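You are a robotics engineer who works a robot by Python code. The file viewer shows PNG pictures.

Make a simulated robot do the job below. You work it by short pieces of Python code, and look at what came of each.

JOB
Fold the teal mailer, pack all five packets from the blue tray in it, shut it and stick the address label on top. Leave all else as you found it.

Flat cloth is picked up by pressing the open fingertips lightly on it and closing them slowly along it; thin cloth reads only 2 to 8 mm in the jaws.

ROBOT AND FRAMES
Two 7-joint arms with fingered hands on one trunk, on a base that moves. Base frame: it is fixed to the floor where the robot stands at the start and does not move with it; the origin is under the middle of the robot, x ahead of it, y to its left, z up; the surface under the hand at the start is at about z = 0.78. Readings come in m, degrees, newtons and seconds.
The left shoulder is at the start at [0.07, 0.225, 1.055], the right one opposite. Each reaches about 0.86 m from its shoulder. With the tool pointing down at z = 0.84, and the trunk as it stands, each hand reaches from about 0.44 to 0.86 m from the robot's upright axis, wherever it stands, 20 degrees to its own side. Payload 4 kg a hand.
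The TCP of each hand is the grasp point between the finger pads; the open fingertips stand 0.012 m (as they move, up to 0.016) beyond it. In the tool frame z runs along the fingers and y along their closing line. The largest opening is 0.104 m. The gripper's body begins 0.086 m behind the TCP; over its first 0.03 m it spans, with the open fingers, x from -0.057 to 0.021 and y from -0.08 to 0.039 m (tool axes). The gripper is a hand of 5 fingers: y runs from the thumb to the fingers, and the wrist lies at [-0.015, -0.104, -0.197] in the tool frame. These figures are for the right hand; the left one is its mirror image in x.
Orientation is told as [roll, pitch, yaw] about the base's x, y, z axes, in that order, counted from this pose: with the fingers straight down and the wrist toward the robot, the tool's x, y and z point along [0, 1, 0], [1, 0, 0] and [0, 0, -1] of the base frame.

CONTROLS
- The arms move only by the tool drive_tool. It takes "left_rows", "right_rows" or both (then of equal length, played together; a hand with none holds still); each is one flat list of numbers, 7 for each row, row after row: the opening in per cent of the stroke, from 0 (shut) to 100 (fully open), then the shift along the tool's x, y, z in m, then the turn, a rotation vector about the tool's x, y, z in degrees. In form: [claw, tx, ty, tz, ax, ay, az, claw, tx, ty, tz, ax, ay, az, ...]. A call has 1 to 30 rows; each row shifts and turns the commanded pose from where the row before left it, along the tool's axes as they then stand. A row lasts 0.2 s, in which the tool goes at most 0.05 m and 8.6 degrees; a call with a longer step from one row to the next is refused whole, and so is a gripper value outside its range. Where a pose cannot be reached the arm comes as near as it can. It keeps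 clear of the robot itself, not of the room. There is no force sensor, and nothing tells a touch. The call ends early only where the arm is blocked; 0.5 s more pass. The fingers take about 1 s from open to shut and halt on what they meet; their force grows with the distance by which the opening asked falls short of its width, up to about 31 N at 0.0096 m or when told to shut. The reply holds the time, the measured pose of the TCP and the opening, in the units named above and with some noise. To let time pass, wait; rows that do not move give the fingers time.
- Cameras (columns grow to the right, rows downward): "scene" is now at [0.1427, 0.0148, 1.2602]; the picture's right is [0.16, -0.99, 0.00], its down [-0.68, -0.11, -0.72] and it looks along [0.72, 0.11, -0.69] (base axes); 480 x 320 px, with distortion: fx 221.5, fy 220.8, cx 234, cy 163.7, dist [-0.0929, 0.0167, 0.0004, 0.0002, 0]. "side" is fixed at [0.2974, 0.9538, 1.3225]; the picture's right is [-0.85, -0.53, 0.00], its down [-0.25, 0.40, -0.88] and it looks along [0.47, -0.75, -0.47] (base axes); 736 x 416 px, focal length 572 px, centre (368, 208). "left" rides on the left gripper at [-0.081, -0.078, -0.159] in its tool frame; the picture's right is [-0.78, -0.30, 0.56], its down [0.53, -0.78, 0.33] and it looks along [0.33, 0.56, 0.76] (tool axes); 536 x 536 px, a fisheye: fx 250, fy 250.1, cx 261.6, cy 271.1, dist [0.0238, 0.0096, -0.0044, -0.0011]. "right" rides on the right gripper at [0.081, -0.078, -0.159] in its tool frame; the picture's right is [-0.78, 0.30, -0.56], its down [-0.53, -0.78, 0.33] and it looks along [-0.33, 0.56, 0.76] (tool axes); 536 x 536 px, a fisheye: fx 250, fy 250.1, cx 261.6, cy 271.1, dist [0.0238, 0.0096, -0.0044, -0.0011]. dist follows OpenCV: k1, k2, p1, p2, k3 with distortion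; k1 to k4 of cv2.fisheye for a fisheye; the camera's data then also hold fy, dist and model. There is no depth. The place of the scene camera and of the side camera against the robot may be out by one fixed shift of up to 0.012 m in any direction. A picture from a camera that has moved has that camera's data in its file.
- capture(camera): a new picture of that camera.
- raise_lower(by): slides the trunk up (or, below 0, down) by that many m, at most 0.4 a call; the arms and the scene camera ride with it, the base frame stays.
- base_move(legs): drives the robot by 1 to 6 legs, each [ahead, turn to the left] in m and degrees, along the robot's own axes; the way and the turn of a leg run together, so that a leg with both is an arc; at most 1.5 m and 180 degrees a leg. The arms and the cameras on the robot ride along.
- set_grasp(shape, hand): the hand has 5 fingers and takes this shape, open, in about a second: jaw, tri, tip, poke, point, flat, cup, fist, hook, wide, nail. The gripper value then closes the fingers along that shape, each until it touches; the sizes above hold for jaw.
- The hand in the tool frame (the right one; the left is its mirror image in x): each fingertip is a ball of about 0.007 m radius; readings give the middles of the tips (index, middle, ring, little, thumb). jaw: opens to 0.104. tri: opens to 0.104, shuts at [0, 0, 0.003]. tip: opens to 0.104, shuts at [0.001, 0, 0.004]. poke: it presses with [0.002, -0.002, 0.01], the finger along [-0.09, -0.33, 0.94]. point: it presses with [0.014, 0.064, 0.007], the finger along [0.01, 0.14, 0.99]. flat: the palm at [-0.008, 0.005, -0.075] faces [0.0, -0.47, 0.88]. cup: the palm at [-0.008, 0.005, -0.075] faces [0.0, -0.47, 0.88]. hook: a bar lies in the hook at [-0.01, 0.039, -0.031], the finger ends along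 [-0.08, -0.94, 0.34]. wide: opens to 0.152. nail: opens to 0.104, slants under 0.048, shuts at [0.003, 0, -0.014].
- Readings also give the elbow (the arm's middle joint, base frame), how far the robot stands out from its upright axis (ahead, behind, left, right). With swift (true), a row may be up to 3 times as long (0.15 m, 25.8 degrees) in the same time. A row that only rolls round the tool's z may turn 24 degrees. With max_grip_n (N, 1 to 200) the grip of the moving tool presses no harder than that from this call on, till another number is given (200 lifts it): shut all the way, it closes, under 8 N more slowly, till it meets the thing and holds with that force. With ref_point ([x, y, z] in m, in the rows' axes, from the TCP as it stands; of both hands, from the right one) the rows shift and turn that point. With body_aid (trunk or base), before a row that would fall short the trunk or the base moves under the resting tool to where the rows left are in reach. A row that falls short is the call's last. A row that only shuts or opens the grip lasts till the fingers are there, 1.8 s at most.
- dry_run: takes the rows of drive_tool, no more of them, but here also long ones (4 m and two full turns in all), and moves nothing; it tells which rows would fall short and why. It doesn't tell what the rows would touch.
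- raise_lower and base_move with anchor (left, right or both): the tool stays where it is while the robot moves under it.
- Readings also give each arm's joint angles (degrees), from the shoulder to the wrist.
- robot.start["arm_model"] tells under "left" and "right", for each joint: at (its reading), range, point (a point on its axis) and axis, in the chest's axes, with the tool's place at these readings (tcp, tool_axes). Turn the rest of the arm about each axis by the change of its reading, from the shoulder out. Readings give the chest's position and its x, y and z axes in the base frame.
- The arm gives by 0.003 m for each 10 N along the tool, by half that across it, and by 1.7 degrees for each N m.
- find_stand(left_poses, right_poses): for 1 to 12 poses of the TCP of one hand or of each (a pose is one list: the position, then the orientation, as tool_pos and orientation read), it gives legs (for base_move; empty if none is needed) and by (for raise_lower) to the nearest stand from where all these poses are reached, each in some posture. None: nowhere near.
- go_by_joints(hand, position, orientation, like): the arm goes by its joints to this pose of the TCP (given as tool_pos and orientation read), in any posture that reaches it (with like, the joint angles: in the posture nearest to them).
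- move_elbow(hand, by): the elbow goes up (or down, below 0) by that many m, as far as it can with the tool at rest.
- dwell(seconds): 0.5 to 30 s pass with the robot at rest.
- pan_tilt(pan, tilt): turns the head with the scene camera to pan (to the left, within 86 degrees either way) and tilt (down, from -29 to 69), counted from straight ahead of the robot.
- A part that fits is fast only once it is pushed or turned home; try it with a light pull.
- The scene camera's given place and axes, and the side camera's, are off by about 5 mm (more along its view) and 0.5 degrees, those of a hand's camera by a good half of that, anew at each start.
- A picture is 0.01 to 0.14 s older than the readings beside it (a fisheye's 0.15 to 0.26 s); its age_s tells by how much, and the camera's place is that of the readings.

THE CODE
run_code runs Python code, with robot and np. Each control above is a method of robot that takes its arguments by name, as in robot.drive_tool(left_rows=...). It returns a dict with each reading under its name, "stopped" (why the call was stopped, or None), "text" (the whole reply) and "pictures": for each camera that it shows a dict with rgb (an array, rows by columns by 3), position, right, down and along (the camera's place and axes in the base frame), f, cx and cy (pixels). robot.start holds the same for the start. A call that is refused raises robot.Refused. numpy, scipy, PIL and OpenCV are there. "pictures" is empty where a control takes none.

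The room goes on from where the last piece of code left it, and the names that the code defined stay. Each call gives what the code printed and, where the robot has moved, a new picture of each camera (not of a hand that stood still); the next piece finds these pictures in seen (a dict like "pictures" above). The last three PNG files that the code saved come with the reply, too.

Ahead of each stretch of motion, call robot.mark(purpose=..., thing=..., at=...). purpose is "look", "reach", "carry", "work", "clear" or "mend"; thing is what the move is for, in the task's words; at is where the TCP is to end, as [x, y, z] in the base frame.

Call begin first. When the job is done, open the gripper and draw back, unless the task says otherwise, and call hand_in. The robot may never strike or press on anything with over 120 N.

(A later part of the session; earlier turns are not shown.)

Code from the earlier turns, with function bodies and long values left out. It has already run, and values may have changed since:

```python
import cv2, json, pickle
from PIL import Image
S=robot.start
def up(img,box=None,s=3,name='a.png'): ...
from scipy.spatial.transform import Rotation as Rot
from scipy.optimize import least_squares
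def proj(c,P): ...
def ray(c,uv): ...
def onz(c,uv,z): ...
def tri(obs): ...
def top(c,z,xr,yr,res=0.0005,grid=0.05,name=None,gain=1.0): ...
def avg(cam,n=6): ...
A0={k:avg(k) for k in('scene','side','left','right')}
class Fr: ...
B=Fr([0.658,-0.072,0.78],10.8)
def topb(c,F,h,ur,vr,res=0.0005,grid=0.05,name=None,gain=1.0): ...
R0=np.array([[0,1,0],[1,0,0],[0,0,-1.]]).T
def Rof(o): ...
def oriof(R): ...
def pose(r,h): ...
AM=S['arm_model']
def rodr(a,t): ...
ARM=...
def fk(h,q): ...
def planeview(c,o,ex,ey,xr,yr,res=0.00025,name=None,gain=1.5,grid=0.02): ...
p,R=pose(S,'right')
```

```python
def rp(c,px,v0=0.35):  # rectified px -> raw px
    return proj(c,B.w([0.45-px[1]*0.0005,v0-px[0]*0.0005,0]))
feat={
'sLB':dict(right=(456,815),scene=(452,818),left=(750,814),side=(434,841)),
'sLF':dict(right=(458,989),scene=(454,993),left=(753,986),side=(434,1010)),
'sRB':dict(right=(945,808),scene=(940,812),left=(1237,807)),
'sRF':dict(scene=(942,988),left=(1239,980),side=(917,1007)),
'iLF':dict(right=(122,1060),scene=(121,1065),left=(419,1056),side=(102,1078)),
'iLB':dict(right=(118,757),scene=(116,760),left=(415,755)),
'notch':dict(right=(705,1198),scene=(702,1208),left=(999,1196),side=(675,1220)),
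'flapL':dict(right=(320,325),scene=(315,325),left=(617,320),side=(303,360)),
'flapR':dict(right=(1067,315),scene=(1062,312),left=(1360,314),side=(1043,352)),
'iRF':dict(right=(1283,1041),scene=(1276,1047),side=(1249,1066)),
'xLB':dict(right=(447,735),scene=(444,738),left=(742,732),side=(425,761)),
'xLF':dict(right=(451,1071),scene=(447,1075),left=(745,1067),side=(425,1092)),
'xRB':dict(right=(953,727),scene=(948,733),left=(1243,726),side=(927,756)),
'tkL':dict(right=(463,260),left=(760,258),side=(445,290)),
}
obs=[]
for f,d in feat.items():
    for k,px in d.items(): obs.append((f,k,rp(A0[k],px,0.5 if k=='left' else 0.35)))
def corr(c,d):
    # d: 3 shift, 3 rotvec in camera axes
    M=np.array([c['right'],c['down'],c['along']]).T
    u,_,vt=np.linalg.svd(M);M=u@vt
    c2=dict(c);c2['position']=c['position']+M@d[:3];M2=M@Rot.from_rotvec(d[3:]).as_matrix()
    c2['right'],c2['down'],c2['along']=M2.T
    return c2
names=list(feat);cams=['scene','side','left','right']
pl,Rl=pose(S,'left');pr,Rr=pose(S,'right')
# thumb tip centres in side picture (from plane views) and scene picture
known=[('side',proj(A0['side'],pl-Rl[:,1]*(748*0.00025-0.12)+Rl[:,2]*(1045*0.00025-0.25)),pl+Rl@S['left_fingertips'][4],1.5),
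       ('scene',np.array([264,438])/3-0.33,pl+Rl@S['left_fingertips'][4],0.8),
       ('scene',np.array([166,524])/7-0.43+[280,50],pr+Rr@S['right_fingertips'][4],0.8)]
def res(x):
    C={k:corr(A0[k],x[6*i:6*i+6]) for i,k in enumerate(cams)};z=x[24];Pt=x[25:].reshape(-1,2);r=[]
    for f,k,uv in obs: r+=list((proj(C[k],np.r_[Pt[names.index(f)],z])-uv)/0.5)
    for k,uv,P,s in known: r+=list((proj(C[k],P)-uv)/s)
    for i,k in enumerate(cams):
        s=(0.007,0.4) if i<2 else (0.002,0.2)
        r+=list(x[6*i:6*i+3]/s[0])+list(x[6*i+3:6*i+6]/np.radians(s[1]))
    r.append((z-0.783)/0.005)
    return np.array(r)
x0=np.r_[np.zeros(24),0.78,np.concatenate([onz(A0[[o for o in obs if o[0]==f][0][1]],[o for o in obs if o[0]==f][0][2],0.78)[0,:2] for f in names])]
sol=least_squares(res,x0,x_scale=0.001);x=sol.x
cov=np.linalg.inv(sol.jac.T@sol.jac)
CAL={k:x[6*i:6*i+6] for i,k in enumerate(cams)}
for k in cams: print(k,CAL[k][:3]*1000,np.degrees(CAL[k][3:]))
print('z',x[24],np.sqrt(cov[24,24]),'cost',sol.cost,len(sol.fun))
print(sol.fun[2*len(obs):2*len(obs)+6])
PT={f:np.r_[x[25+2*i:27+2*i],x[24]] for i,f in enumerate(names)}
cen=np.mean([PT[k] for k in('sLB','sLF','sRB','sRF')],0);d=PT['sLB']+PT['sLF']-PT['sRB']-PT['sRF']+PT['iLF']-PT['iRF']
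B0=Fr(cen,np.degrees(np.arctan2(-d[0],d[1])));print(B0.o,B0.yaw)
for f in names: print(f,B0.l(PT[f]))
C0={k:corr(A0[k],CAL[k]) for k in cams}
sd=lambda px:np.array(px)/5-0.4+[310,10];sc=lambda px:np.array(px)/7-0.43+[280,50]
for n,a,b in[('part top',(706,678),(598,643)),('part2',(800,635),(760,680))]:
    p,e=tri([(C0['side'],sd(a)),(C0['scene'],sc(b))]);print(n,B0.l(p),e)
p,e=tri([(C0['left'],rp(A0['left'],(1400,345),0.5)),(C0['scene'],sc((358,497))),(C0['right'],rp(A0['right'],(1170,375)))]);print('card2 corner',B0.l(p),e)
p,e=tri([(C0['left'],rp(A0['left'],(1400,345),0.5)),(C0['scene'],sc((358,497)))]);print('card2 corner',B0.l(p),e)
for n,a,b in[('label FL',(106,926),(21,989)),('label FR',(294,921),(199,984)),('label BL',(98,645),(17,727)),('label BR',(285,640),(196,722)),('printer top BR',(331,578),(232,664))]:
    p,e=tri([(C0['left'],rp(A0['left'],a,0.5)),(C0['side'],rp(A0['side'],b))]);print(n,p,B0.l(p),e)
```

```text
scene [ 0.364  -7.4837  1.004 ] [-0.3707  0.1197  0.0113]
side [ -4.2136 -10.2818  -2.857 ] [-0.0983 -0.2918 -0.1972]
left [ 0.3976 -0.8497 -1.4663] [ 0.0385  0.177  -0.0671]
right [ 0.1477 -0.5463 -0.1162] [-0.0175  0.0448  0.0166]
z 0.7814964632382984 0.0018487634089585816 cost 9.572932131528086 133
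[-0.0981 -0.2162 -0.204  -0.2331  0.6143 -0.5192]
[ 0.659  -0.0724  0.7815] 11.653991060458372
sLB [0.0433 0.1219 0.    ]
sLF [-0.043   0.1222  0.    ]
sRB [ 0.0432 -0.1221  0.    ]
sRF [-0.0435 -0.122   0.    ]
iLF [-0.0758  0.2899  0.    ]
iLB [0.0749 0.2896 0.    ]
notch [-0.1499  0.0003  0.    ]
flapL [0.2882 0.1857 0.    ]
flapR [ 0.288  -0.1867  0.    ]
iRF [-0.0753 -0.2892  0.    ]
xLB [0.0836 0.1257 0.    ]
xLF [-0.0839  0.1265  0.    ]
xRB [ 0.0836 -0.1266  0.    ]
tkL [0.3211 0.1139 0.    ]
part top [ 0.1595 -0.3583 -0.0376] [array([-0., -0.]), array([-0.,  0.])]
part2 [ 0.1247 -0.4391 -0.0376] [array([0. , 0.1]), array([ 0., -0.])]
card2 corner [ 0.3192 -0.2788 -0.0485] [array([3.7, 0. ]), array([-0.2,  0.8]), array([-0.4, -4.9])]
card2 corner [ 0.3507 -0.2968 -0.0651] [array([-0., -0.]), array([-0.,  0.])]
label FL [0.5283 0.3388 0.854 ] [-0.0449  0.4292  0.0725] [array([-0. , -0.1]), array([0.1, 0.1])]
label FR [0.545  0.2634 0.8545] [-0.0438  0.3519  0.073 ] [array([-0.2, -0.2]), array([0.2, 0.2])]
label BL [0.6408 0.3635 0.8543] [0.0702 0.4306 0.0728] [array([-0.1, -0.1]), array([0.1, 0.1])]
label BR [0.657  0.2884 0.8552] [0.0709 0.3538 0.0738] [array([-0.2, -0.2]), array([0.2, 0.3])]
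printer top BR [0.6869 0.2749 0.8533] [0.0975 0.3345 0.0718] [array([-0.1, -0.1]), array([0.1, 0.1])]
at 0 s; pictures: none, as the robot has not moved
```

```python
# ---------- box model (flat coords, z=0 is the top face of the base) ----------
a_,b_,H_=0.0835,0.1275,0.0775
def mir(poly,su=1,sv=1): return [(su*u,sv*v) for u,v in poly]
PAN={}
def addp(n,par,pt,out,poly):
    out=np.array(list(out)+[0.]);PAN[n]=dict(par=par,pt=np.array(list(pt)+[-0.0013]),ax=np.cross(out,[0,0,1.]),poly=np.array(poly,float))
PAN['base']=dict(par=None,poly=np.array([(-a_,-b_),(a_,-b_),(a_,b_),(-a_,b_)]))
wall=[(a_,-0.1255),(0.161,-0.1255),(0.161,0.1255),(a_,0.1255)]
addp('F','base',(-a_,0),(-1,0),mir(wall,-1));addp('K','base',(a_,0),(1,0),wall)
ear=[(0.086,0.1255),(0.159,0.1255),(0.155,0.18),(0.143,0.203),(0.086,0.203)]
for sn,sv in(('L',1),('R',-1)):
    addp('eF'+sn,'F',(0,sv*0.1255),(0,sv),mir(ear,-1,sv));addp('eK'+sn,'K',(0,sv*0.1255),(0,sv),mir(ear,1,sv))
    addp('s'+sn,'base',(0,sv*b_),(0,sv),mir([(-0.083,b_),(0.083,b_),(0.083,0.206),(-0.083,0.206)],1,sv))
    addp('t'+sn,'s'+sn,(0,sv*0.206),(0,sv),mir([(-0.079,0.206),(0.079,0.206),(0.079,0.213),(-0.079,0.213)],1,sv))
    addp('i'+sn,'t'+sn,(0,sv*0.213),(0,sv),mir([(-0.079,0.213),(0.079,0.213),(0.0755,0.29),(-0.0755,0.29)],1,sv))
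addp('D','K',(0.161,0),(1,0),[(0.161,-0.116),(0.321,-0.116),(0.321,0.116),(0.161,0.116)])
addp('T','D',(0.321,0),(1,0),[(0.321,-0.113),(0.38,-0.113),(0.394,-0.098),(0.394,0.098),(0.38,0.113),(0.321,0.113)])
flap=[(0.162,0.116),(0.314,0.116),(0.288,0.186),(0.226,0.186),(0.195,0.167),(0.175,0.147),(0.164,0.13)]
for sn,sv in(('L',1),('R',-1)): addp('f'+sn,'D',(0,sv*0.116),(0,sv),mir(flap,1,sv))
def ptf(n,ang):
    p=PAN[n]
    if p['par'] is None: return np.eye(3),np.zeros(3)
    R,t=ptf(p['par'],ang);Ri=rodr(p['ax'],np.radians(ang.get(n,0)));ti=p['pt']-Ri@p['pt']
    return R@Ri,R@ti+t
def pp(n,ang,u,v,w=0.):
    R,t=ptf(n,ang);return R@np.array([u,v,w])+t
def ppoly(n,ang,w=-0.0013):
    R,t=ptf(n,ang);P=PAN[n]['poly'];return np.c_[P,np.full(len(P),w)]@R.T+t
def pdist(n,ang,X):
    R,t=ptf(n,ang);Y=(X-t)@R;P=PAN[n]['poly'];Q=np.roll(P,-1,0);E=Q-P
    D=Y[:,None,:2]-P;s=np.clip((D*E).sum(-1)/(E*E).sum(-1),0,1);d=np.linalg.norm(D-s[...,None]*E,axis=-1).min(1)
    cr=E[:,0]*D[...,1]-E[:,1]*D[...,0];ins=(cr>=0).all(1)|(cr<=0).all(1)
    return np.hypot(np.where(ins,0,d),Y[:,2]+0.0013)-0.0013
# ---------- hand model ----------
def handcaps(h,cl):
    k=cl/100.;L=lambda a,b:np.array(a)*(1-k)+np.array(b)*k
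    caps=[]
    for nm,xm,xt,ym,zm,ys,zs,yo,zo in[('index',0.012,0.006,0.026,-0.072,0.007,0.004,0.059,0.003),('middle',-0.010,-0.011,0.028,-0.072,0.007,0.004,0.059,0.004),('ring',-0.030,-0.028,0.025,-0.073,0.008,0,0.06,0),('little',-0.047,-0.043,0.018,-0.078,0.010,-0.012,0.057,-0.019)]:
        tip=L([xt,ys,zs],[xt,yo,zo]);dip=tip+L([0,0.009,-0.014],[0,0.0,-0.017]);pip=dip+L([(xm-xt)/2,0.012,-0.019],[(xm-xt)/2,-0.006,-0.022])
        caps+=[(nm+'T',tip,dip,0.0075),(nm+'M',dip,pip,0.0085),(nm+'P',pip,np.array([xm,ym,zm]),0.010),('palm',np.array([xm,ym,zm]),np.array([-0.015+(xm+0.015)*0.55,-0.045,-0.115]),0.014)]
    tip=L([0,-0.008,0.003],[0,-0.06,0.002]);ip=L([0,-0.016,-0.012],[0,-0.056,-0.014]);mp=L([0.004,-0.028,-0.04],[0.004,-0.045,-0.043])
    caps+=[('thumbT',tip,ip,0.0075),('thumbM',ip,mp,0.0095),('thumbP',mp,np.array([0.005,-0.027,-0.08]),0.016)]
    caps+=[('cuff',np.array([-0.015,-0.062,-0.141]),np.array([-0.015,-0.09,-0.178]),0.034),('wrist',np.array([-0.015,-0.104,-0.197]),np.array([-0.015,-0.104,-0.197]),0.047),('cam',np.array([0.083,-0.083,-0.166]),np.array([0.083,-0.083,-0.166]),0.024),('cam',np.array([0.075,-0.083,-0.168]),np.array([0.0,-0.083,-0.168]),0.01)]
    m=np.array([-1,1,1]) if h=='left' else np.ones(3)
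    return [(n,a*m,b*m,r) for n,a,b,r in caps]
def spheres(h,cl,p,R):
    X=[];r=[];N=[]
    for n,a,b,rr in handcaps(h,cl):
        m=max(1,int(np.linalg.norm(b-a)/0.005)+1)
        for s in np.linspace(0,1,m): X.append(a+(b-a)*s);r.append(rr);N.append(n)
    return np.array(X)@R.T+p,np.array(r),N
def tipoff(h,f,cl):
    return [c for c in handcaps(h,cl) if c[0]==f+'T'][0][1]
TB=Fr(B.w([-0.121,-0.2,0]),10.65)   # table's front right corner
def boxd(Y,lo,hi):
    q=np.maximum(np.array(lo)-Y,Y-np.array(hi));return np.linalg.norm(np.maximum(q,0),axis=1)+np.minimum(q.max(1),0)
def envd(X):
    Y=TB.l(X);Z=B0.l(X)
    return dict(table=boxd(Y,[0,0,-0.025],[0.7,1.2,0]),table2=boxd(Y,[0.0,-1.5,-0.09],[0.7,-0.02,-0.058]),parts=boxd(Z,[-0.05,-0.8,-0.06],[0.18,-0.28,-0.035]),printer=boxd(Z,[-0.02,0.332,0],[0.1,0.452,0.074]),label=boxd(Z,[-0.046,0.35,0.07],[0.07,0.432,0.074]),card2=boxd(Z,[0.33,-0.7,-0.06],[0.5,-0.28,0.25]),card=boxd(Z,[0.26,0.265,0],[0.45,0.7,0.28]))
def clear(h,cl,p,R,F,ang,thr=0.008):
    X,r,N=spheres(h,cl,p,R);out=[]
    D={n:pdist(n,ang,F.l(X)) for n in PAN};D.update(envd(X))
    for n,d in D.items():
        d=d-r;i=d.argmin()
        if d[i]<thr: out.append('%s:%s %.0f'%(n,N[i],d[i]*1000))
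    return out
def hh(l,r_):
    X,r,N=spheres('left',*l);X2,r2,N2=spheres('right',*r_)
    d=np.linalg.norm(X[:,None]-X2,axis=-1)-r[:,None]-r2;i,j=np.unravel_index(d.argmin(),d.shape)
    return '%s-%s %.0f'%(N[i],N2[j],d[i,j]*1000)
def ik(h,p,R,chest,q0,it=60):
    # chest: Fr
    pl=chest.l(p);Rl=chest.R.T@R;q=np.array(q0,float);m=ARM[h];lo=m['rng'][:,0]+2;hi=m['rng'][:,1]-2
    def f(q):
        pp_,RR,_,_=fk(h,q);return np.r_[(pp_-pl)*1000,Rot.from_matrix(RR@Rl.T).as_rotvec()*150,(q-q0)*0.004]
    s=least_squares(f,np.clip(q,lo+.01,hi-.01),bounds=(lo,hi),max_nfev=it)
    return s.x,np.linalg.norm(s.fun[:3]),np.degrees(np.linalg.norm(s.fun[3:6])/150),chest.w(fk(h,s.x)[2][3])
def Rzy(F,z,y):
    z=np.array(z,float);z/=np.linalg.norm(z);y=np.array(y,float);y=y-z*(y@z);y/=np.linalg.norm(y)
    return F.R@np.array([np.cross(y,z),y,z]).T
def Rb(F,yaw=0,pitch=0,roll=0):
    # pitch>0: fingers lean forward (along the hand's own heading); roll>0: fingers lean to the left
    return F.R@Rot.from_euler('xyz',[roll,-pitch,yaw],degrees=True).as_matrix()@R0
def overlay(c,F,ang,box=None,s=3,name='o.png',hands=(),gain=1.2,only=None):
    img=c['rgb'];x0,y0,x1,y1=box if box else (0,0,img.shape[1],img.shape[0])
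    im=cv2.resize(np.ascontiguousarray(img[y0:y1,x0:x1]),None,fx=s,fy=s,interpolation=cv2.INTER_CUBIC);im=np.clip(im*float(gain),0,255).astype(np.uint8)
    def line(a,b,col):
        uv=proj(c,np.linspace(a,b,10))
        if (uv<-5000).any(): return
        uv=((uv+0.5-[x0,y0])*s-0.5);cv2.polylines(im,[np.round(uv*16).astype(np.int32)],False,col,1,cv2.LINE_AA,4)
    if ang is not None:
      for n in PAN:
        if only and n not in only: continue
        P=F.w(ppoly(n,ang))
        for a,b in zip(P,np.roll(P,-1,0)): line(a,b,(255,60,0))
    for h,cl,p,R in hands:
        for n,a,b,r in handcaps(h,cl): line(R@a+p,R@b+p,(255,255,0))
    if name: Image.fromarray(im).save(name)
    return im
overlay(C0['side'],B0,{},(280,0,736,330),3,'o1.png',[('left',100,pl,Rl),('right',100,pr,Rr)])
overlay(C0['right'],B0,{},(0,100,536,480),2.5,'o2.png',[('right',100,pr,Rr)],gain=1.7)
overlay(C0['scene'],B0,{},None,3,'o3.png',[('left',100,pl,Rl),('right',100,pr,Rr)],gain=1.1)
print(B0.l(TB.w([[0,0,0],[0,0.4,0],[0.35,0,0]])))
```

```text
[[-0.1248 -0.1976 -0.0015]
 [-0.1178  0.2024 -0.0015]
 [ 0.2251 -0.2037 -0.0015]]
at 0 s; pictures: o1.png, o2.png, o3.png
```

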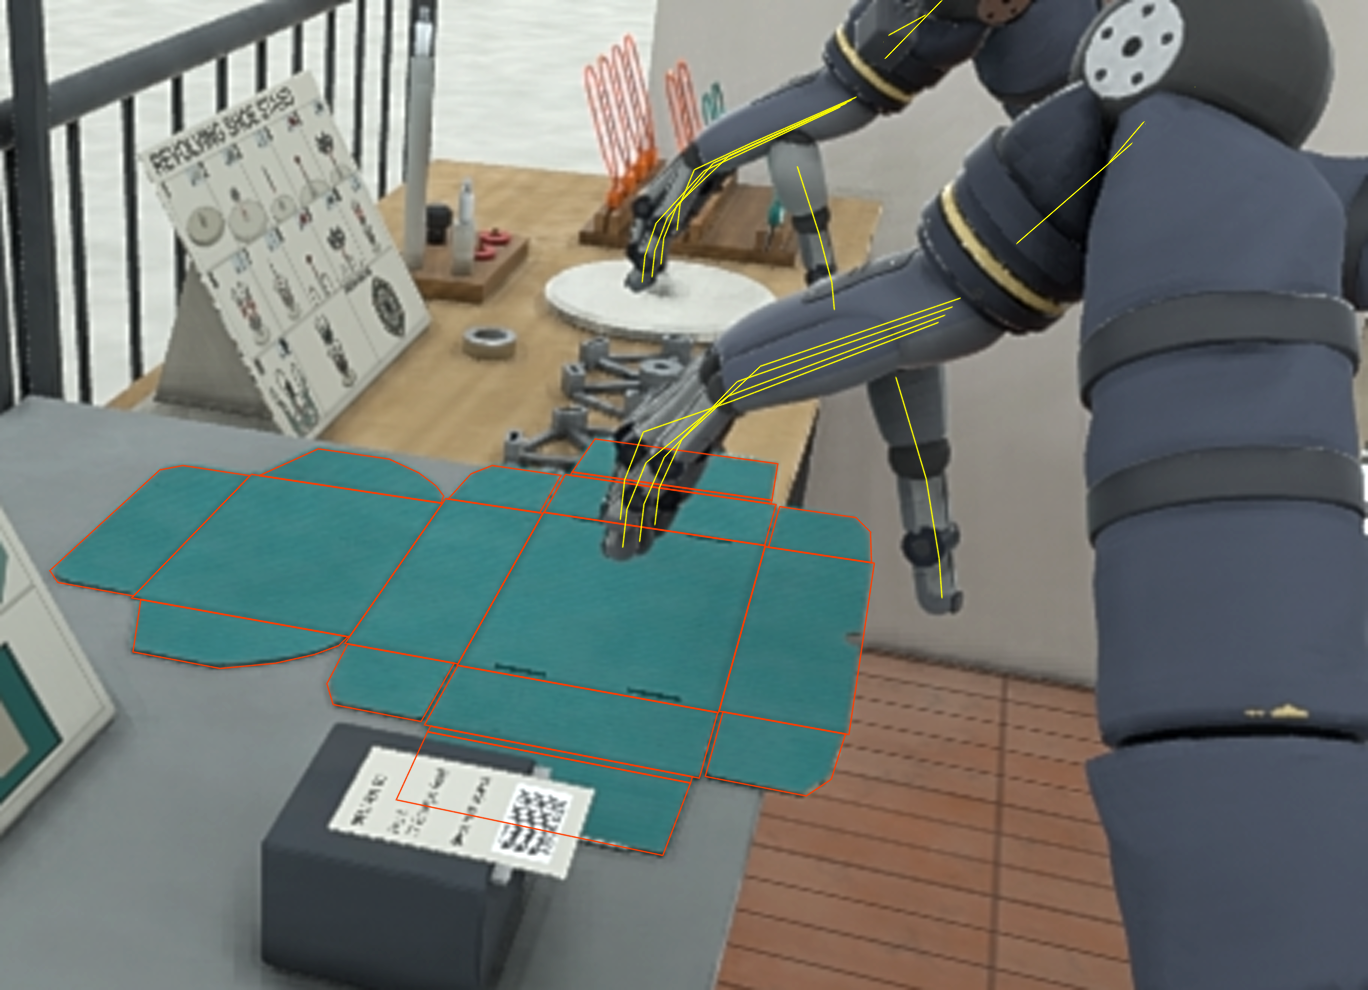

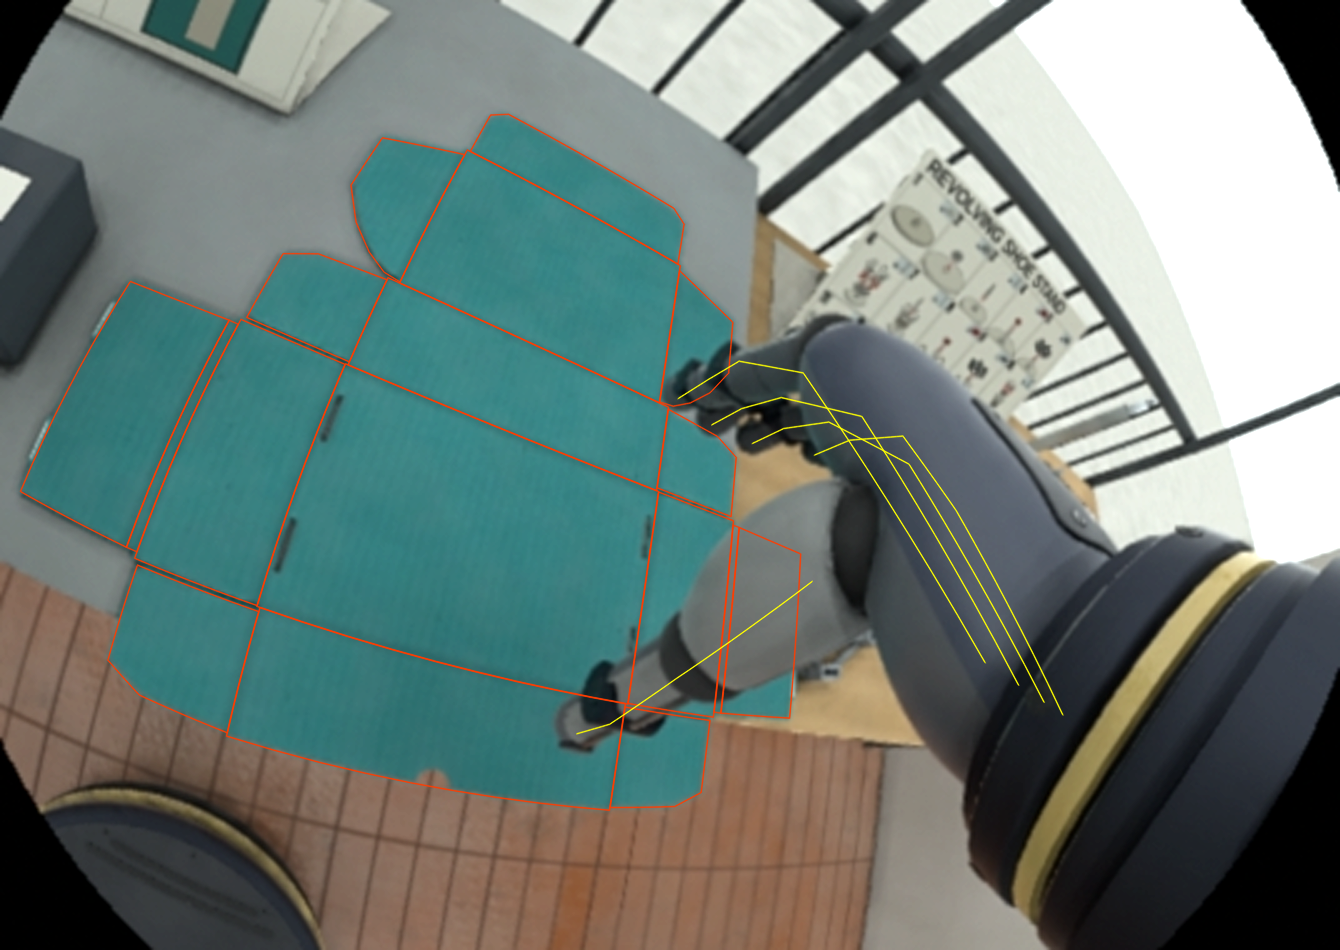

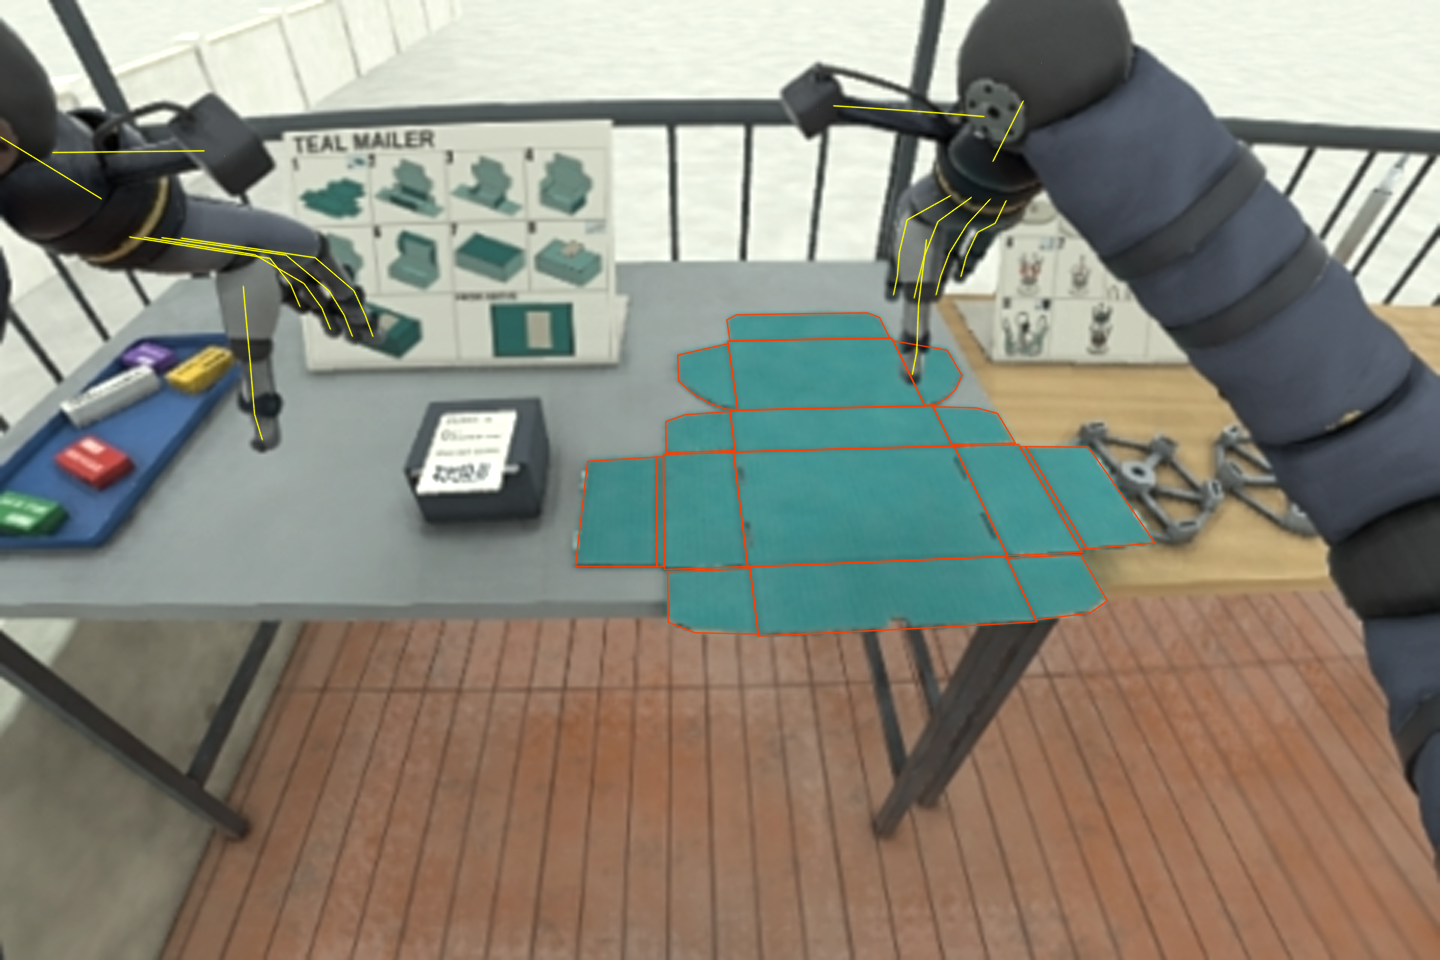

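```python
import inspect
_hc=handcaps
def handcaps(h,cl):
    k=cl/100.;L=lambda a,b:np.array(a)*(1-k)+np.array(b)*k
    caps=[]
    for nm,xm,xt,ym,zm,ys,zs,yo,zo in[('index',0.012,0.006,0.031,-0.076,0.007,0.004,0.059,0.003),('middle',-0.010,-0.011,0.031,-0.075,0.007,0.004,0.059,0.004),('ring',-0.030,-0.028,0.026,-0.073,0.008,0,0.06,0),('little',-0.047,-0.043,0.018,-0.076,0.010,-0.012,0.057,-0.019)]:
        tip=L([xt,ys,zs],[xt,yo,zo]);dip=tip+L([0,0.009,-0.014],[0,0.0,-0.017]);pip=dip+L([(xm-xt)/2,0.012,-0.019],[(xm-xt)/2,-0.006,-0.022])
        caps+=[(nm+'T',tip,dip,0.0072),(nm+'M',dip,pip,0.0085),(nm+'P',pip,np.array([xm,ym,zm]),0.010),('palm',np.array([xm,ym,zm]),np.array([-0.015+(xm+0.015)*0.55,-0.045,-0.115]),0.014)]
    tip=L([0,-0.008,0.003],[0,-0.0595,0.002]);ip=L([0,-0.016,-0.012],[0,-0.056,-0.014]);mp=L([0.004,-0.028,-0.04],[0.004,-0.045,-0.043])
    caps+=[('thumbT',tip,ip,0.0072),('thumbM',ip,mp,0.0095),('thumbP',mp,np.array([0.005,-0.027,-0.08]),0.016)]
    caps+=[('cuff',np.array([-0.015,-0.062,-0.141]),np.array([-0.015,-0.09,-0.178]),0.034),('wrist',np.array([-0.015,-0.104,-0.197]),np.array([-0.015,-0.104,-0.197]),0.047),('cam',np.array([0.083,-0.083,-0.166]),np.array([0.083,-0.083,-0.166]),0.024),('cam',np.array([0.075,-0.083,-0.168]),np.array([0.0,-0.083,-0.168]),0.01)]
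    m=np.array([-1,1,1]) if h=='left' else np.ones(3)
    return [(n,a*m,b*m,r) for n,a,b,r in caps]
def at(h,f,cl,F,P,R):   # TCP pose that puts fingertip f at box point P
    return (cl,F.w(P)-R@tipoff(h,f,cl),R)
B1=Fr(B0.w([-0.062,-0.045,0]),B0.yaw)
def holdpose(h,F,u,v,yaw,lean,cl=100,dz=0):
    s=1 if h=='left' else -1
    R=F.R@Rot.from_euler('z',yaw,degrees=True).as_matrix()@Rot.from_euler('x',s*lean,degrees=True).as_matrix()@R0
    p=F.w([u,v,0]);low=min((R@tipoff(h,f,cl))[2] for f in('index','middle','ring','thumb'))
    return (cl,p+[0,0,0.007-low+dz],R)
for yaw,lean,u in[(-90,20,0.008),(-75,20,0.008),(-75,15,0.005),(-80,18,0.005)]:
    HL=holdpose('left',B1,u,0.04,yaw,lean)
    print(yaw,lean,clear('left',*HL,B1,dict(F=120,K=115),0.02), B1.l(HL[1]+HL[2]@[0.015,-0.104,-0.197]))
def chestF(xb,hd,dz,yb=0): return Fr([xb,yb,1.0555+dz],hd)
def chk(h,poses,ch,q0=None,pr=True):
    q=np.array(ARM[h]['at'] if q0 is None else q0);out=[]
    for cl,p,R in poses:
        q,ep,er,el=ik(h,p,R,ch,q);out.append((ep,er))
        if pr: print('  ',np.round(q),'err %.0f mm %.0f deg'%(ep,er),'elbow',np.round(el,2))
    return q,np.max(out,0)
HL=holdpose('left',B1,0.005,0.04,-80,18)
RF=Rb(B1,25,62)
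def fw(th,r=0.055,v=-0.085): return pp('F',dict(F=th),-a_-r,v,-0.0026-0.0072)
PF=[at('right','thumb',60,B1,fw(t),RF) for t in(-20,20,60,90,120)]
for t,P in zip((-20,20,60,90,120),PF): print(t,clear('right',*P,B1,dict(F=max(t,0))),hh(HL,P))
def lw(th,r=0.255,v=-0.168): return pp('D',dict(K=th),r,v,-0.0026-0.0072)
RK=[Rzy(B1,(0.3,0.93,-0.3),(0.45,0,-0.9)),Rzy(B1,(0.2,0.95,-0.2),(0.6,0,-0.8)),Rzy(B1,(0.05,1,-0.2),(0.85,0,-0.5)),Rzy(B1,(-0.1,1,-0.3),(1,0,-0.2)),Rzy(B1,(-0.1,1,-0.35),(1,0,0.1))]
PK=[at('right','index',100,B1,lw(t),R) for t,R in zip((-3,25,55,85,115),RK)]
for t,P in zip((-3,25,55,85,115),PK): print(t,clear('right',*P,B1,dict(F=90,K=max(t,0))),hh(HL,P))
for st in[(0,0,0),(0.12,0,0),(0.12,10,0),(0.16,10,0.05)]:
    print(st);ch=chestF(*st)
    chk('left',[HL],ch);q,_=chk('right',PF[::2],ch);chk('right',PK[::-2],ch,q)
```

```text
-90 20 ['base:indexT -0', 'F:palm 5', 'K:littleM 7', 'D:wrist -7', 'T:wrist -5', 'fL:wrist -13', 'table:indexT 1'] [-0.0453  0.144   0.2021]
-75 20 ['base:indexT -0', 'F:thumbP 2', 'K:littleM -6', 'D:littleP -10', 'T:wrist 7', 'fL:wrist 9', 'table:indexT 1'] [-0.0704  0.1267  0.2021]
-75 15 ['base:indexT -0', 'F:thumbP 4', 'K:littleM -7', 'D:palm -12', 'T:wrist -4', 'fL:wrist -3', 'table:indexT 1'] [-0.0572  0.131   0.2056]
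-80 18 ['base:indexT -0', 'F:thumbP 3', 'K:littleM -1', 'D:palm -8', 'T:wrist -1', 'fL:wrist -1', 'table:indexT 1'] [-0.059   0.1343  0.2037]
-20 ['F:thumbP -8'] palm-indexT 89
20 ['F:thumbM -5'] palm-indexT 86
60 ['F:thumbT -0'] palm-indexT 76
90 ['F:thumbT 0'] palm-indexT 66
120 ['F:thumbT -0'] palm-indexT 56
-3 ['fR:indexM -1', 'table:middleT -0'] littleT-thumbT 181
25 ['fR:indexM -7'] littleP-thumbT 181
55 ['fR:indexM -5'] littleP-thumbT 170
85 ['fR:ringT -2'] littleP-middleT 175
115 ['fR:ringT -8'] littleP-middleT 161
(0, 0, 0)
   [ 67.   9. -69.  81.  51. -63.  -8.] err 0 mm 0 deg elbow [0.37 0.26 0.93]
   [  66.   72. -115.  109. -103.  -51.  168.] err 0 mm 0 deg elbow [ 0.17 -0.53  1.  ]
   [  73.   78. -110.  116.  -99.  -40.  169.] err 0 mm 0 deg elbow [ 0.15 -0.54  1.02]
   [  93.   67. -130.  109.  -90.  -45.  170.] err 0 mm 0 deg elbow [ 0.21 -0.52  1.05]
   [ 80.  58. -89.  55. -11.  71. 160.] err 0 mm 0 deg elbow [ 0.26 -0.49  1.02]
   [  98.   32. -145.   37.   41.   55.  170.] err 18 mm 17 deg elbow [ 0.36 -0.39  1.08]
   [  93.   23. -145.   48.   71.   11.  170.] err 37 mm 35 deg elbow [ 0.38 -0.34  1.05]
(0.12, 0, 0)
   [ 56.  12. -67. 107.  37. -78.   6.] err 0 mm 0 deg elbow [0.46 0.28 0.88]
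   [-43.  50.   4. 123.  11.  28.  28.] err 0 mm 0 deg elbow [ 0.06 -0.48  0.89]
   [-45.  54.  14. 133.  15.  18.  33.] err 0 mm 0 deg elbow [ 0.07 -0.5   0.91]
   [-26.  57.   3. 128.  16.  12.  35.] err 0 mm 0 deg elbow [ 0.13 -0.5   0.88]
   [-44. 115.  11.  88.  24.  63. 134.] err 0 mm 0 deg elbow [ 0.3  -0.52  1.14]
   [-61. 145.  10.  65.  47.  60. 170.] err 2 mm 2 deg elbow [ 0.44 -0.41  1.17]
   [-64. 145.  22.  84.  69.   8. 170.] err 47 mm 23 deg elbow [ 0.44 -0.41  1.16]
(0.12, 10, 0)
   [ 59.   1. -71.  98.  40. -74.   1.] err 0 mm 0 deg elbow [0.43 0.27 0.89]
   [  40.   93. -113.  125.   70.   70.  -23.] err 0 mm 0 deg elbow [ 0.28 -0.54  1.05]
   [  43.  104. -105.  135.   71.   60.  -18.] err 0 mm 0 deg elbow [ 0.24 -0.54  1.1 ]
   [ 48.  99. -99. 132.  79.  52. -17.] err 0 mm 0 deg elbow [ 0.26 -0.54  1.08]
   [  9. 103. -38.  93.  13.  62. 140.] err 0 mm 0 deg elbow [ 0.29 -0.53  1.12]
   [-49. 132.  -1.  73.  41.  59. 170.] err 0 mm 0 deg elbow [ 0.45 -0.42  1.19]
   [-64. 145.   1.  78.  75.  31. 170.] err 15 mm 18 deg elbow [ 0.51 -0.35  1.16]
(0.16, 10, 0.05)
   [ 52.   4. -75. 103.  32. -73.   4.] err 0 mm 0 deg elbow [0.45 0.28 0.91]
   [  37.   84. -122.  118. -112.  -81.  152.] err 0 mm 0 deg elbow [ 0.35 -0.53  1.06]
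   [  40.   97. -116.  130. -113.  -71.  156.] err 0 mm 0 deg elbow [ 0.3  -0.54  1.12]
   [  46.   95. -110.  129. -106.  -62.  158.] err 0 mm 0 deg elbow [ 0.31 -0.54  1.11]
   [  80.  101. -106.   97.   -3.   60.  144.] err 0 mm 0 deg elbow [ 0.28 -0.54  1.11]
   [ 113.   71. -145.   79.   15.   48.  170.] err 7 mm 8 deg elbow [ 0.43 -0.49  1.14]
   [ 100.   56. -145.   83.   51.   11.  170.] err 13 mm 19 deg elbow [ 0.5  -0.44  1.12]
at 0 s; pictures: none, as the robot has not moved
```

```python
from scipy.interpolate import CubicSpline, PchipInterpolator
CMD={h:(100.,)+pose(S,h) for h in('left','right')}
CMD['left']=(100.,np.array([0.4558,0.3155,1.0295]),Rof([0,0,0]));CMD['right']=(100.,np.array([0.6062,-0.0676,1.0135]),Rof([0,0,0]))
LAST=S
def path(start,wps,v=0.035,w=7.5,n=None,ease=True,dc=22):
    """smooth path through waypoints (claw,p,R[,speed]); returns list of poses, one per row"""
    K=[start]+[tuple(x[:3]) for x in wps];vs=[(x[3] if len(x)>3 else v) for x in wps]
    T=[0]
    for (a,b),vv in zip(zip(K[:-1],K[1:]),vs):
        T.append(T[-1]+max(np.linalg.norm(b[1]-a[1])/vv,np.degrees(Rot.from_matrix(a[2].T@b[2]).magnitude())/w,abs(b[0]-a[0])/dc,0.3))
    T=np.array(T);Q=[Rot.from_matrix(k[2]).as_quat() for k in K]
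    for i in range(1,len(Q)):
        if Q[i]@Q[i-1]<0: Q[i]=-Q[i]
    Y=np.c_[[k[0] for k in K],[k[1] for k in K],Q]
    f=PchipInterpolator(T,Y) if len(K)>2 else (lambda t:Y[0]+(Y[1]-Y[0])*np.asarray(t)[:,None]/T[1])
    m=n or int(np.ceil(T[-1]-1e-6))
    while True:
        y=f(np.linspace(0,T[-1],m+1));out=[(float(np.clip(r[0],0,100)),r[1:4],Rot.from_quat(r[4:]).as_matrix()) for r in y]
        if all(np.linalg.norm(b[1]-a[1])<0.0495 and np.degrees(Rot.from_matrix(a[2].T@b[2]).magnitude())<8.5 for a,b in zip(out[:-1],out[1:])): return out[1:]
        m+=1
def rows(start,ps):
    out=[];_,p,R=start
    for cl,p2,R2 in ps:
        out+=[float(cl)]+[float(x) for x in R.T@(p2-p)]+[float(x) for x in np.degrees(Rot.from_matrix(R.T@R2).as_rotvec())];p,R=p2,R2
    return out
def pad(L,R_):
    n=max(len(L),len(R_));return L+[L[-1]]*(n-len(L)),R_+[R_[-1]]*(n-len(R_))
def dry(left=None,right=None):
    kw={}
    if left and right: left,right=pad(left,right)
    for h,ps in(('left',left),('right',right)):
        if ps:
            if len(ps)>30: ps=[ps[int(round(i))] for i in np.linspace(0,len(ps)-1,30)]
            kw[h+'_rows']=rows(CMD[h],ps)
    r=robot.dry_run(**kw);print(r['text']);return r
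def report(r,hs=('left','right')):
    for h in hs:
        p,R=pose(r,h);print(h,'pos',p,'err mm',np.round((p-CMD[h][1])*1000,1),'rot %.1f'%np.degrees(Rot.from_matrix(CMD[h][2].T@R).magnitude()),'w',r[h+'_width'],'q',np.round(r[h+'_joint angles']),'elb',r[h+'_elbow'])
def go(left=None,right=None,**kw):
    global LAST
    if left and right: left,right=pad(left,right)
    n=len(left or right)
    for i in range(0,n,30):
        a=dict(kw)
        for h,ps in(('left',left),('right',right)):
            if ps: a[h+'_rows']=rows(CMD[h],ps[i:i+30])
        r=robot.drive_tool(**a);LAST=r
        for h,ps in(('left',left),('right',right)):
            if ps: CMD[h]=ps[i:i+30][-1]
        if r['stopped']:
            print('STOPPED',r['stopped'],r['text'][:600]);break
    print('t',r['time'],'rows',n);report(r);return r
def mark(purpose,thing,P): robot.mark(purpose=purpose,thing=thing,at=[float(x) for x in P[1]])
def upz(P,d): return (P[0],P[1]+[0,0,d],P[2])
def mv(P,F,d,cl=None): return (P[0] if cl is None else cl,P[1]+F.R@np.array(d,float),P[2])
for ch in[(0,0,0),(0,0,0.1)]:
  for yaw,pit in[(25,62),(25,45),(0,45),(45,45),(-10,50),(60,45)]:
    P=at('right','thumb',45,B1,fw(-10),Rb(B1,yaw,pit))
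    print(ch,yaw,pit,end='');ps=path(CMD['right'],[P]);q,e=chk('right',ps[::2]+[P],chestF(*ch),pr=False);print(np.round(q),e)
P=at('right','thumb',45,B1,fw(-10),Rb(B1,25,50))
r=dry(left=path(CMD['left'],[HL]),right=path(CMD['right'],[P]));print(r.keys())
```

```text
(0, 0, 0) 25 62[  51.   75.  -98.  110. -107.  -47.  170.] [0.0033 0.0041]
(0, 0, 0) 25 45[ -1.  67. -25. 117.  14.   3.  43.] [0.0004 0.0003]
(0, 0, 0) 0 45[ 22.  71. -59. 128. -41. -44. 103.] [0.0004 0.0004]
(0, 0, 0) 45 45[  5.  59. -18. 104. 138. -36. -85.] [0.0037 0.0014]
(0, 0, 0) -10 50[ 29.  66. -72. 128. -47. -63. 105.] [0.0002 0.0002]
(0, 0, 0) 60 45[ 14.  53. -19.  92. 135. -59. -85.] [0.0071 0.0017]
(0, 0, 0.1) 25 62[-11.  35.  -9.  92. -18.  36.  50.] [0.0039 0.0004]
(0, 0, 0.1) 25 45[ -3.  54. -27. 102.  -3.  13.  47.] [0.0003 0.0003]
(0, 0, 0.1) 0 45[ 20.  62. -68. 112. -61. -44. 118.] [0.0003 0.0004]
(0, 0, 0.1) 45 45[ 42.  65. -83.  89.  21.  37.  36.] [0.0002 0.0003]
(0, 0, 0.1) -10 50[ 25.  58. -78. 112. -61. -63. 118.] [0.0002 0.0002]
(0, 0, 0.1) 60 45[  17.   49.  -33.   78.  143.  -60. -104.] [0.0033 0.0012]
every row is in reach
left fingertips at the last pose, as now bent (base frame): [[0.621, -0.144, 0.789], [0.637, -0.139, 0.793], [0.651, -0.135, 0.802], [0.658, -0.129, 0.825], [0.583, -0.034, 0.792]]
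right fingertips at the last pose, as now bent (base frame): [[0.534, -0.2, 0.831], [0.545, -0.213, 0.831], [0.553, -0.229, 0.833], [0.549, -0.25, 0.844], [0.476, -0.251, 0.742]]
dict_keys(['stopped', 'text', 'every row is in reach', 'left fingertips at the last pose, as now bent (base frame)', 'right fingertips at the last pose, as now bent (base frame)', 'pictures'])
at 0 s; pictures: scene, side
```

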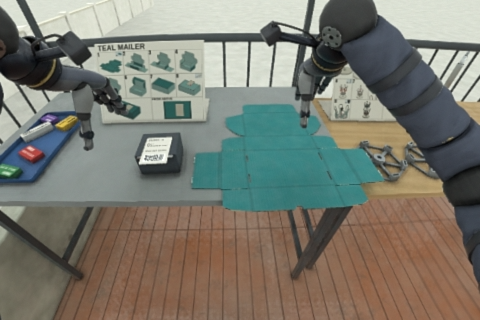

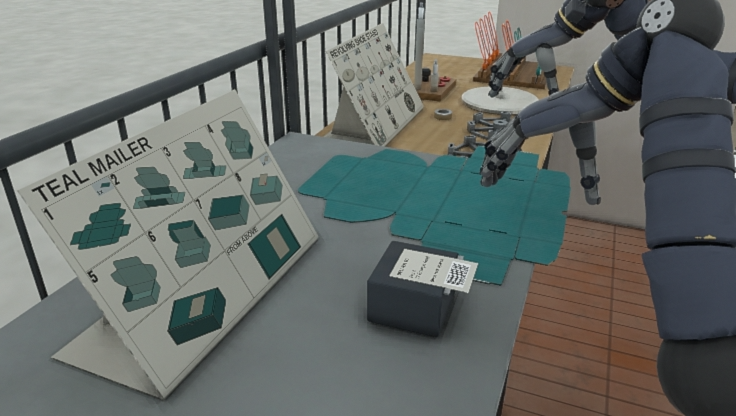

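```python
def Rfin(F,head,slope,roll,h='right'):
    # tool z: heading (0=ahead, 90=left), slope below level; roll 0: thumb under (palm down), 90: handshake, 180: palm up
    hd=np.radians(head);sl=np.radians(slope);z=np.array([np.cos(hd)*np.cos(sl),np.sin(hd)*np.cos(sl),-np.sin(sl)])
    y=np.array([0,0,1.]);y-=z*(y@z);y/=np.linalg.norm(y)
    return Rzy(F,z,rodr(z,np.radians(roll if h=='right' else -roll))@y)
q0=np.array([22,71,-59,128,-41,-44,103.])
for st in[(0.08,0,0),(0.13,0,0),(0.13,10,0)]:
  for hd,sl,ro in[(75,35,120),(60,35,130),(60,40,110),(80,42,110),(45,35,120)]:
    R=Rfin(B1,hd,sl,ro);Pk=[at('right','index',100,B1,lw(t,0.25,-0.174),R) for t in(-3,30,60,90,115)]
    s=at('right','thumb',45,B1,fw(120),Rb(B1,0,45))
    q,e=chk('right',path(s,[upz(Pk[0],0.1),Pk[0]])[::3]+[Pk[0]],chestF(*st),q0,False)
    q2,e2=chk('right',Pk[1:],chestF(*st),q,False)
    print(st,(hd,sl,ro),np.round(q),np.round(e),np.round(q2),np.round(e2),clear('right',*Pk[0],B1,dict(F=90)) if st[0]==0.08 else '')
```

```text
(0.08, 0, 0) (75, 35, 120) [ 63.  30. -48.  44.  84. -55.  45.] [0. 0.] [ 56.  76. -42. 109.  95. -62.  78.] [0. 0.] ['fR:indexM -4', 'parts:littleM 5']
(0.08, 0, 0) (60, 35, 130) [ 61.  29. -45.  55.  60. -59.  84.] [0. 0.] [ 53.  67. -32. 115.  77. -79. 111.] [0. 0.] ['eKR:palm 5', 'fR:indexM -6']
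(0.08, 0, 0) (60, 40, 110) [ 57.  35. -52.  62.  63. -45.  70.] [0. 0.] [ 54.  78. -43. 121.  74. -58.  97.] [0. 0.] ['K:thumbT 2', 'eKR:palm 5', 'D:thumbT 2', 'fR:indexM -7', 'table:thumbT 3']
(0.08, 0, 0) (80, 42, 110) [ 64.  30. -50.  41.  89. -54.  25.] [0. 0.] [ 58.  78. -46. 108.  99. -59.  59.] [0. 0.] ['K:thumbT 3', 'eKR:thumbT 1', 'fR:indexM -6', 'table:thumbT 2', 'parts:littleM 2']
(0.08, 0, 0) (45, 35, 120) [ 54.  29. -44.  67.  40. -55. 104.] [0. 0.] [ 46.  64. -28. 125.  58. -81. 124.] [0. 0.] ['eKR:palm -8', 'fR:indexM -8']
(0.13, 0, 0) (75, 35, 120) [ 63.  44. -64.  65.  92. -47.  57.] [1. 0.] [ 70.  88. -61. 119. 101. -54.  78.] [0. 0.] 
(0.13, 0, 0) (60, 35, 130) [ 68.  44. -72.  73.  72. -49. 101.] [4. 1.] [ 79.  83. -65. 125.  85. -65. 116.] [0. 0.] 
(0.13, 0, 0) (60, 40, 110) [ 59.  46. -64.  79.  62. -41.  85.] [1. 0.] [ 66.  89. -58. 130.  77. -51. 101.] [0. 0.] 
(0.13, 0, 0) (80, 42, 110) [ 57.  41. -51.  63.  87. -52.  38.] [0. 0.] [ 56.  88. -48. 117. 104. -52.  59.] [0. 0.] 
(0.13, 0, 0) (45, 35, 120) [ 63.  43. -69.  82.  46. -49. 125.] [3. 1.] [ 72.  81. -60. 134.  65. -68. 136.] [0. 0.] 
(0.13, 10, 0) (75, 35, 120) [ 57.  62. -63.  76.  95. -42.  61.] [14.  6.] [ 70. 108. -65. 124. 110. -47.  72.] [0. 0.] 
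(0.13, 10, 0) (60, 35, 130) [ 61.  60. -66.  84.  71. -48. 105.] [16.  7.] [ 74. 102. -62. 130.  90. -59. 114.] [0. 0.] 
(0.13, 10, 0) (60, 40, 110) [ 59.  64. -72.  88.  63. -33.  96.] [14.  6.] [ 73. 109. -69. 135.  82. -44.  98.] [0. 0.] 
(0.13, 10, 0) (80, 42, 110) [ 56.  61. -62.  74. 100. -41.  41.] [12.  5.] [ 69. 108. -66. 122. 113. -45.  52.] [0. 0.] 
(0.13, 10, 0) (45, 35, 120) [ 58.  60. -68.  92.  45. -47. 132.] [16.  6.] [ 72. 102. -63. 140.  68. -60. 136.] [0. 0.]
at 0 s; pictures: none, as the robot has not moved
```

```python
def sync(r,hs=('left','right')):
    for h in hs: CMD[h]=(CMD[h][0],)+pose(r,h)
robot.mark(purpose='reach',thing='teal mailer',at=[0.64,-0.03,0.80])
r=robot.base_move(legs=[[0.09,0]]);print(r['stopped'],r['robot x, y, heading'])
r=robot.raise_lower(by=0.06);LAST=r;print(r['text'])
sync(r)
```

```text
None [0.0927, 0.0024, -0.0]
time: 2.5
left_tool_pos: [0.5466, 0.3162, 1.0884]
left_orientation: [0.1, 0.1, 0.0]
left_width: 0.1037
left_shape: jaw
left_fingertips: [[-0.0073, 0.0582, 0.0031], [0.0104, 0.0589, 0.0044], [0.0279, 0.0594, 0.0006], [0.0432, 0.0568, -0.019], [0.0, -0.0583, 0.0019]]
left_joint angles: [63.0, 57.1, -17.3, 121.9, 69.8, -115.0, 39.9]
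left_elbow: [0.3338, 0.496, 1.0486]
right_tool_pos: [0.6979, -0.0664, 1.0727]
right_orientation: [-0.2, 0.1, 0.0]
right_width: 0.1037
right_shape: jaw
right_fingertips: [[0.0059, 0.0589, 0.0036], [-0.0105, 0.0588, 0.0041], [-0.0276, 0.0586, 0.0004], [-0.043, 0.0566, -0.0188], [-0.0004, -0.059, 0.0017]]
right_joint angles: [85.3, 18.8, -55.0, 90.0, 49.4, -104.8, 53.3]
right_elbow: [0.4734, -0.3133, 1.0991]
trunk travel left (down, up): [-0.61, 0.33]
robot x, y, heading: [0.0927, 0.0024, -0.0]
stands out: [0.683, 0.27, 0.58, 0.393]
chest position: [0.0911, -0.0011, 1.1166]
chest axes: [[1.0, 0.0, -0.0004], [0.0, 1.0, -0.0002], [0.0004, 0.0002, 1.0]]
head pan, tilt: [9.0, 43.6]
at 3 s; pictures: scene, right, left, side
```

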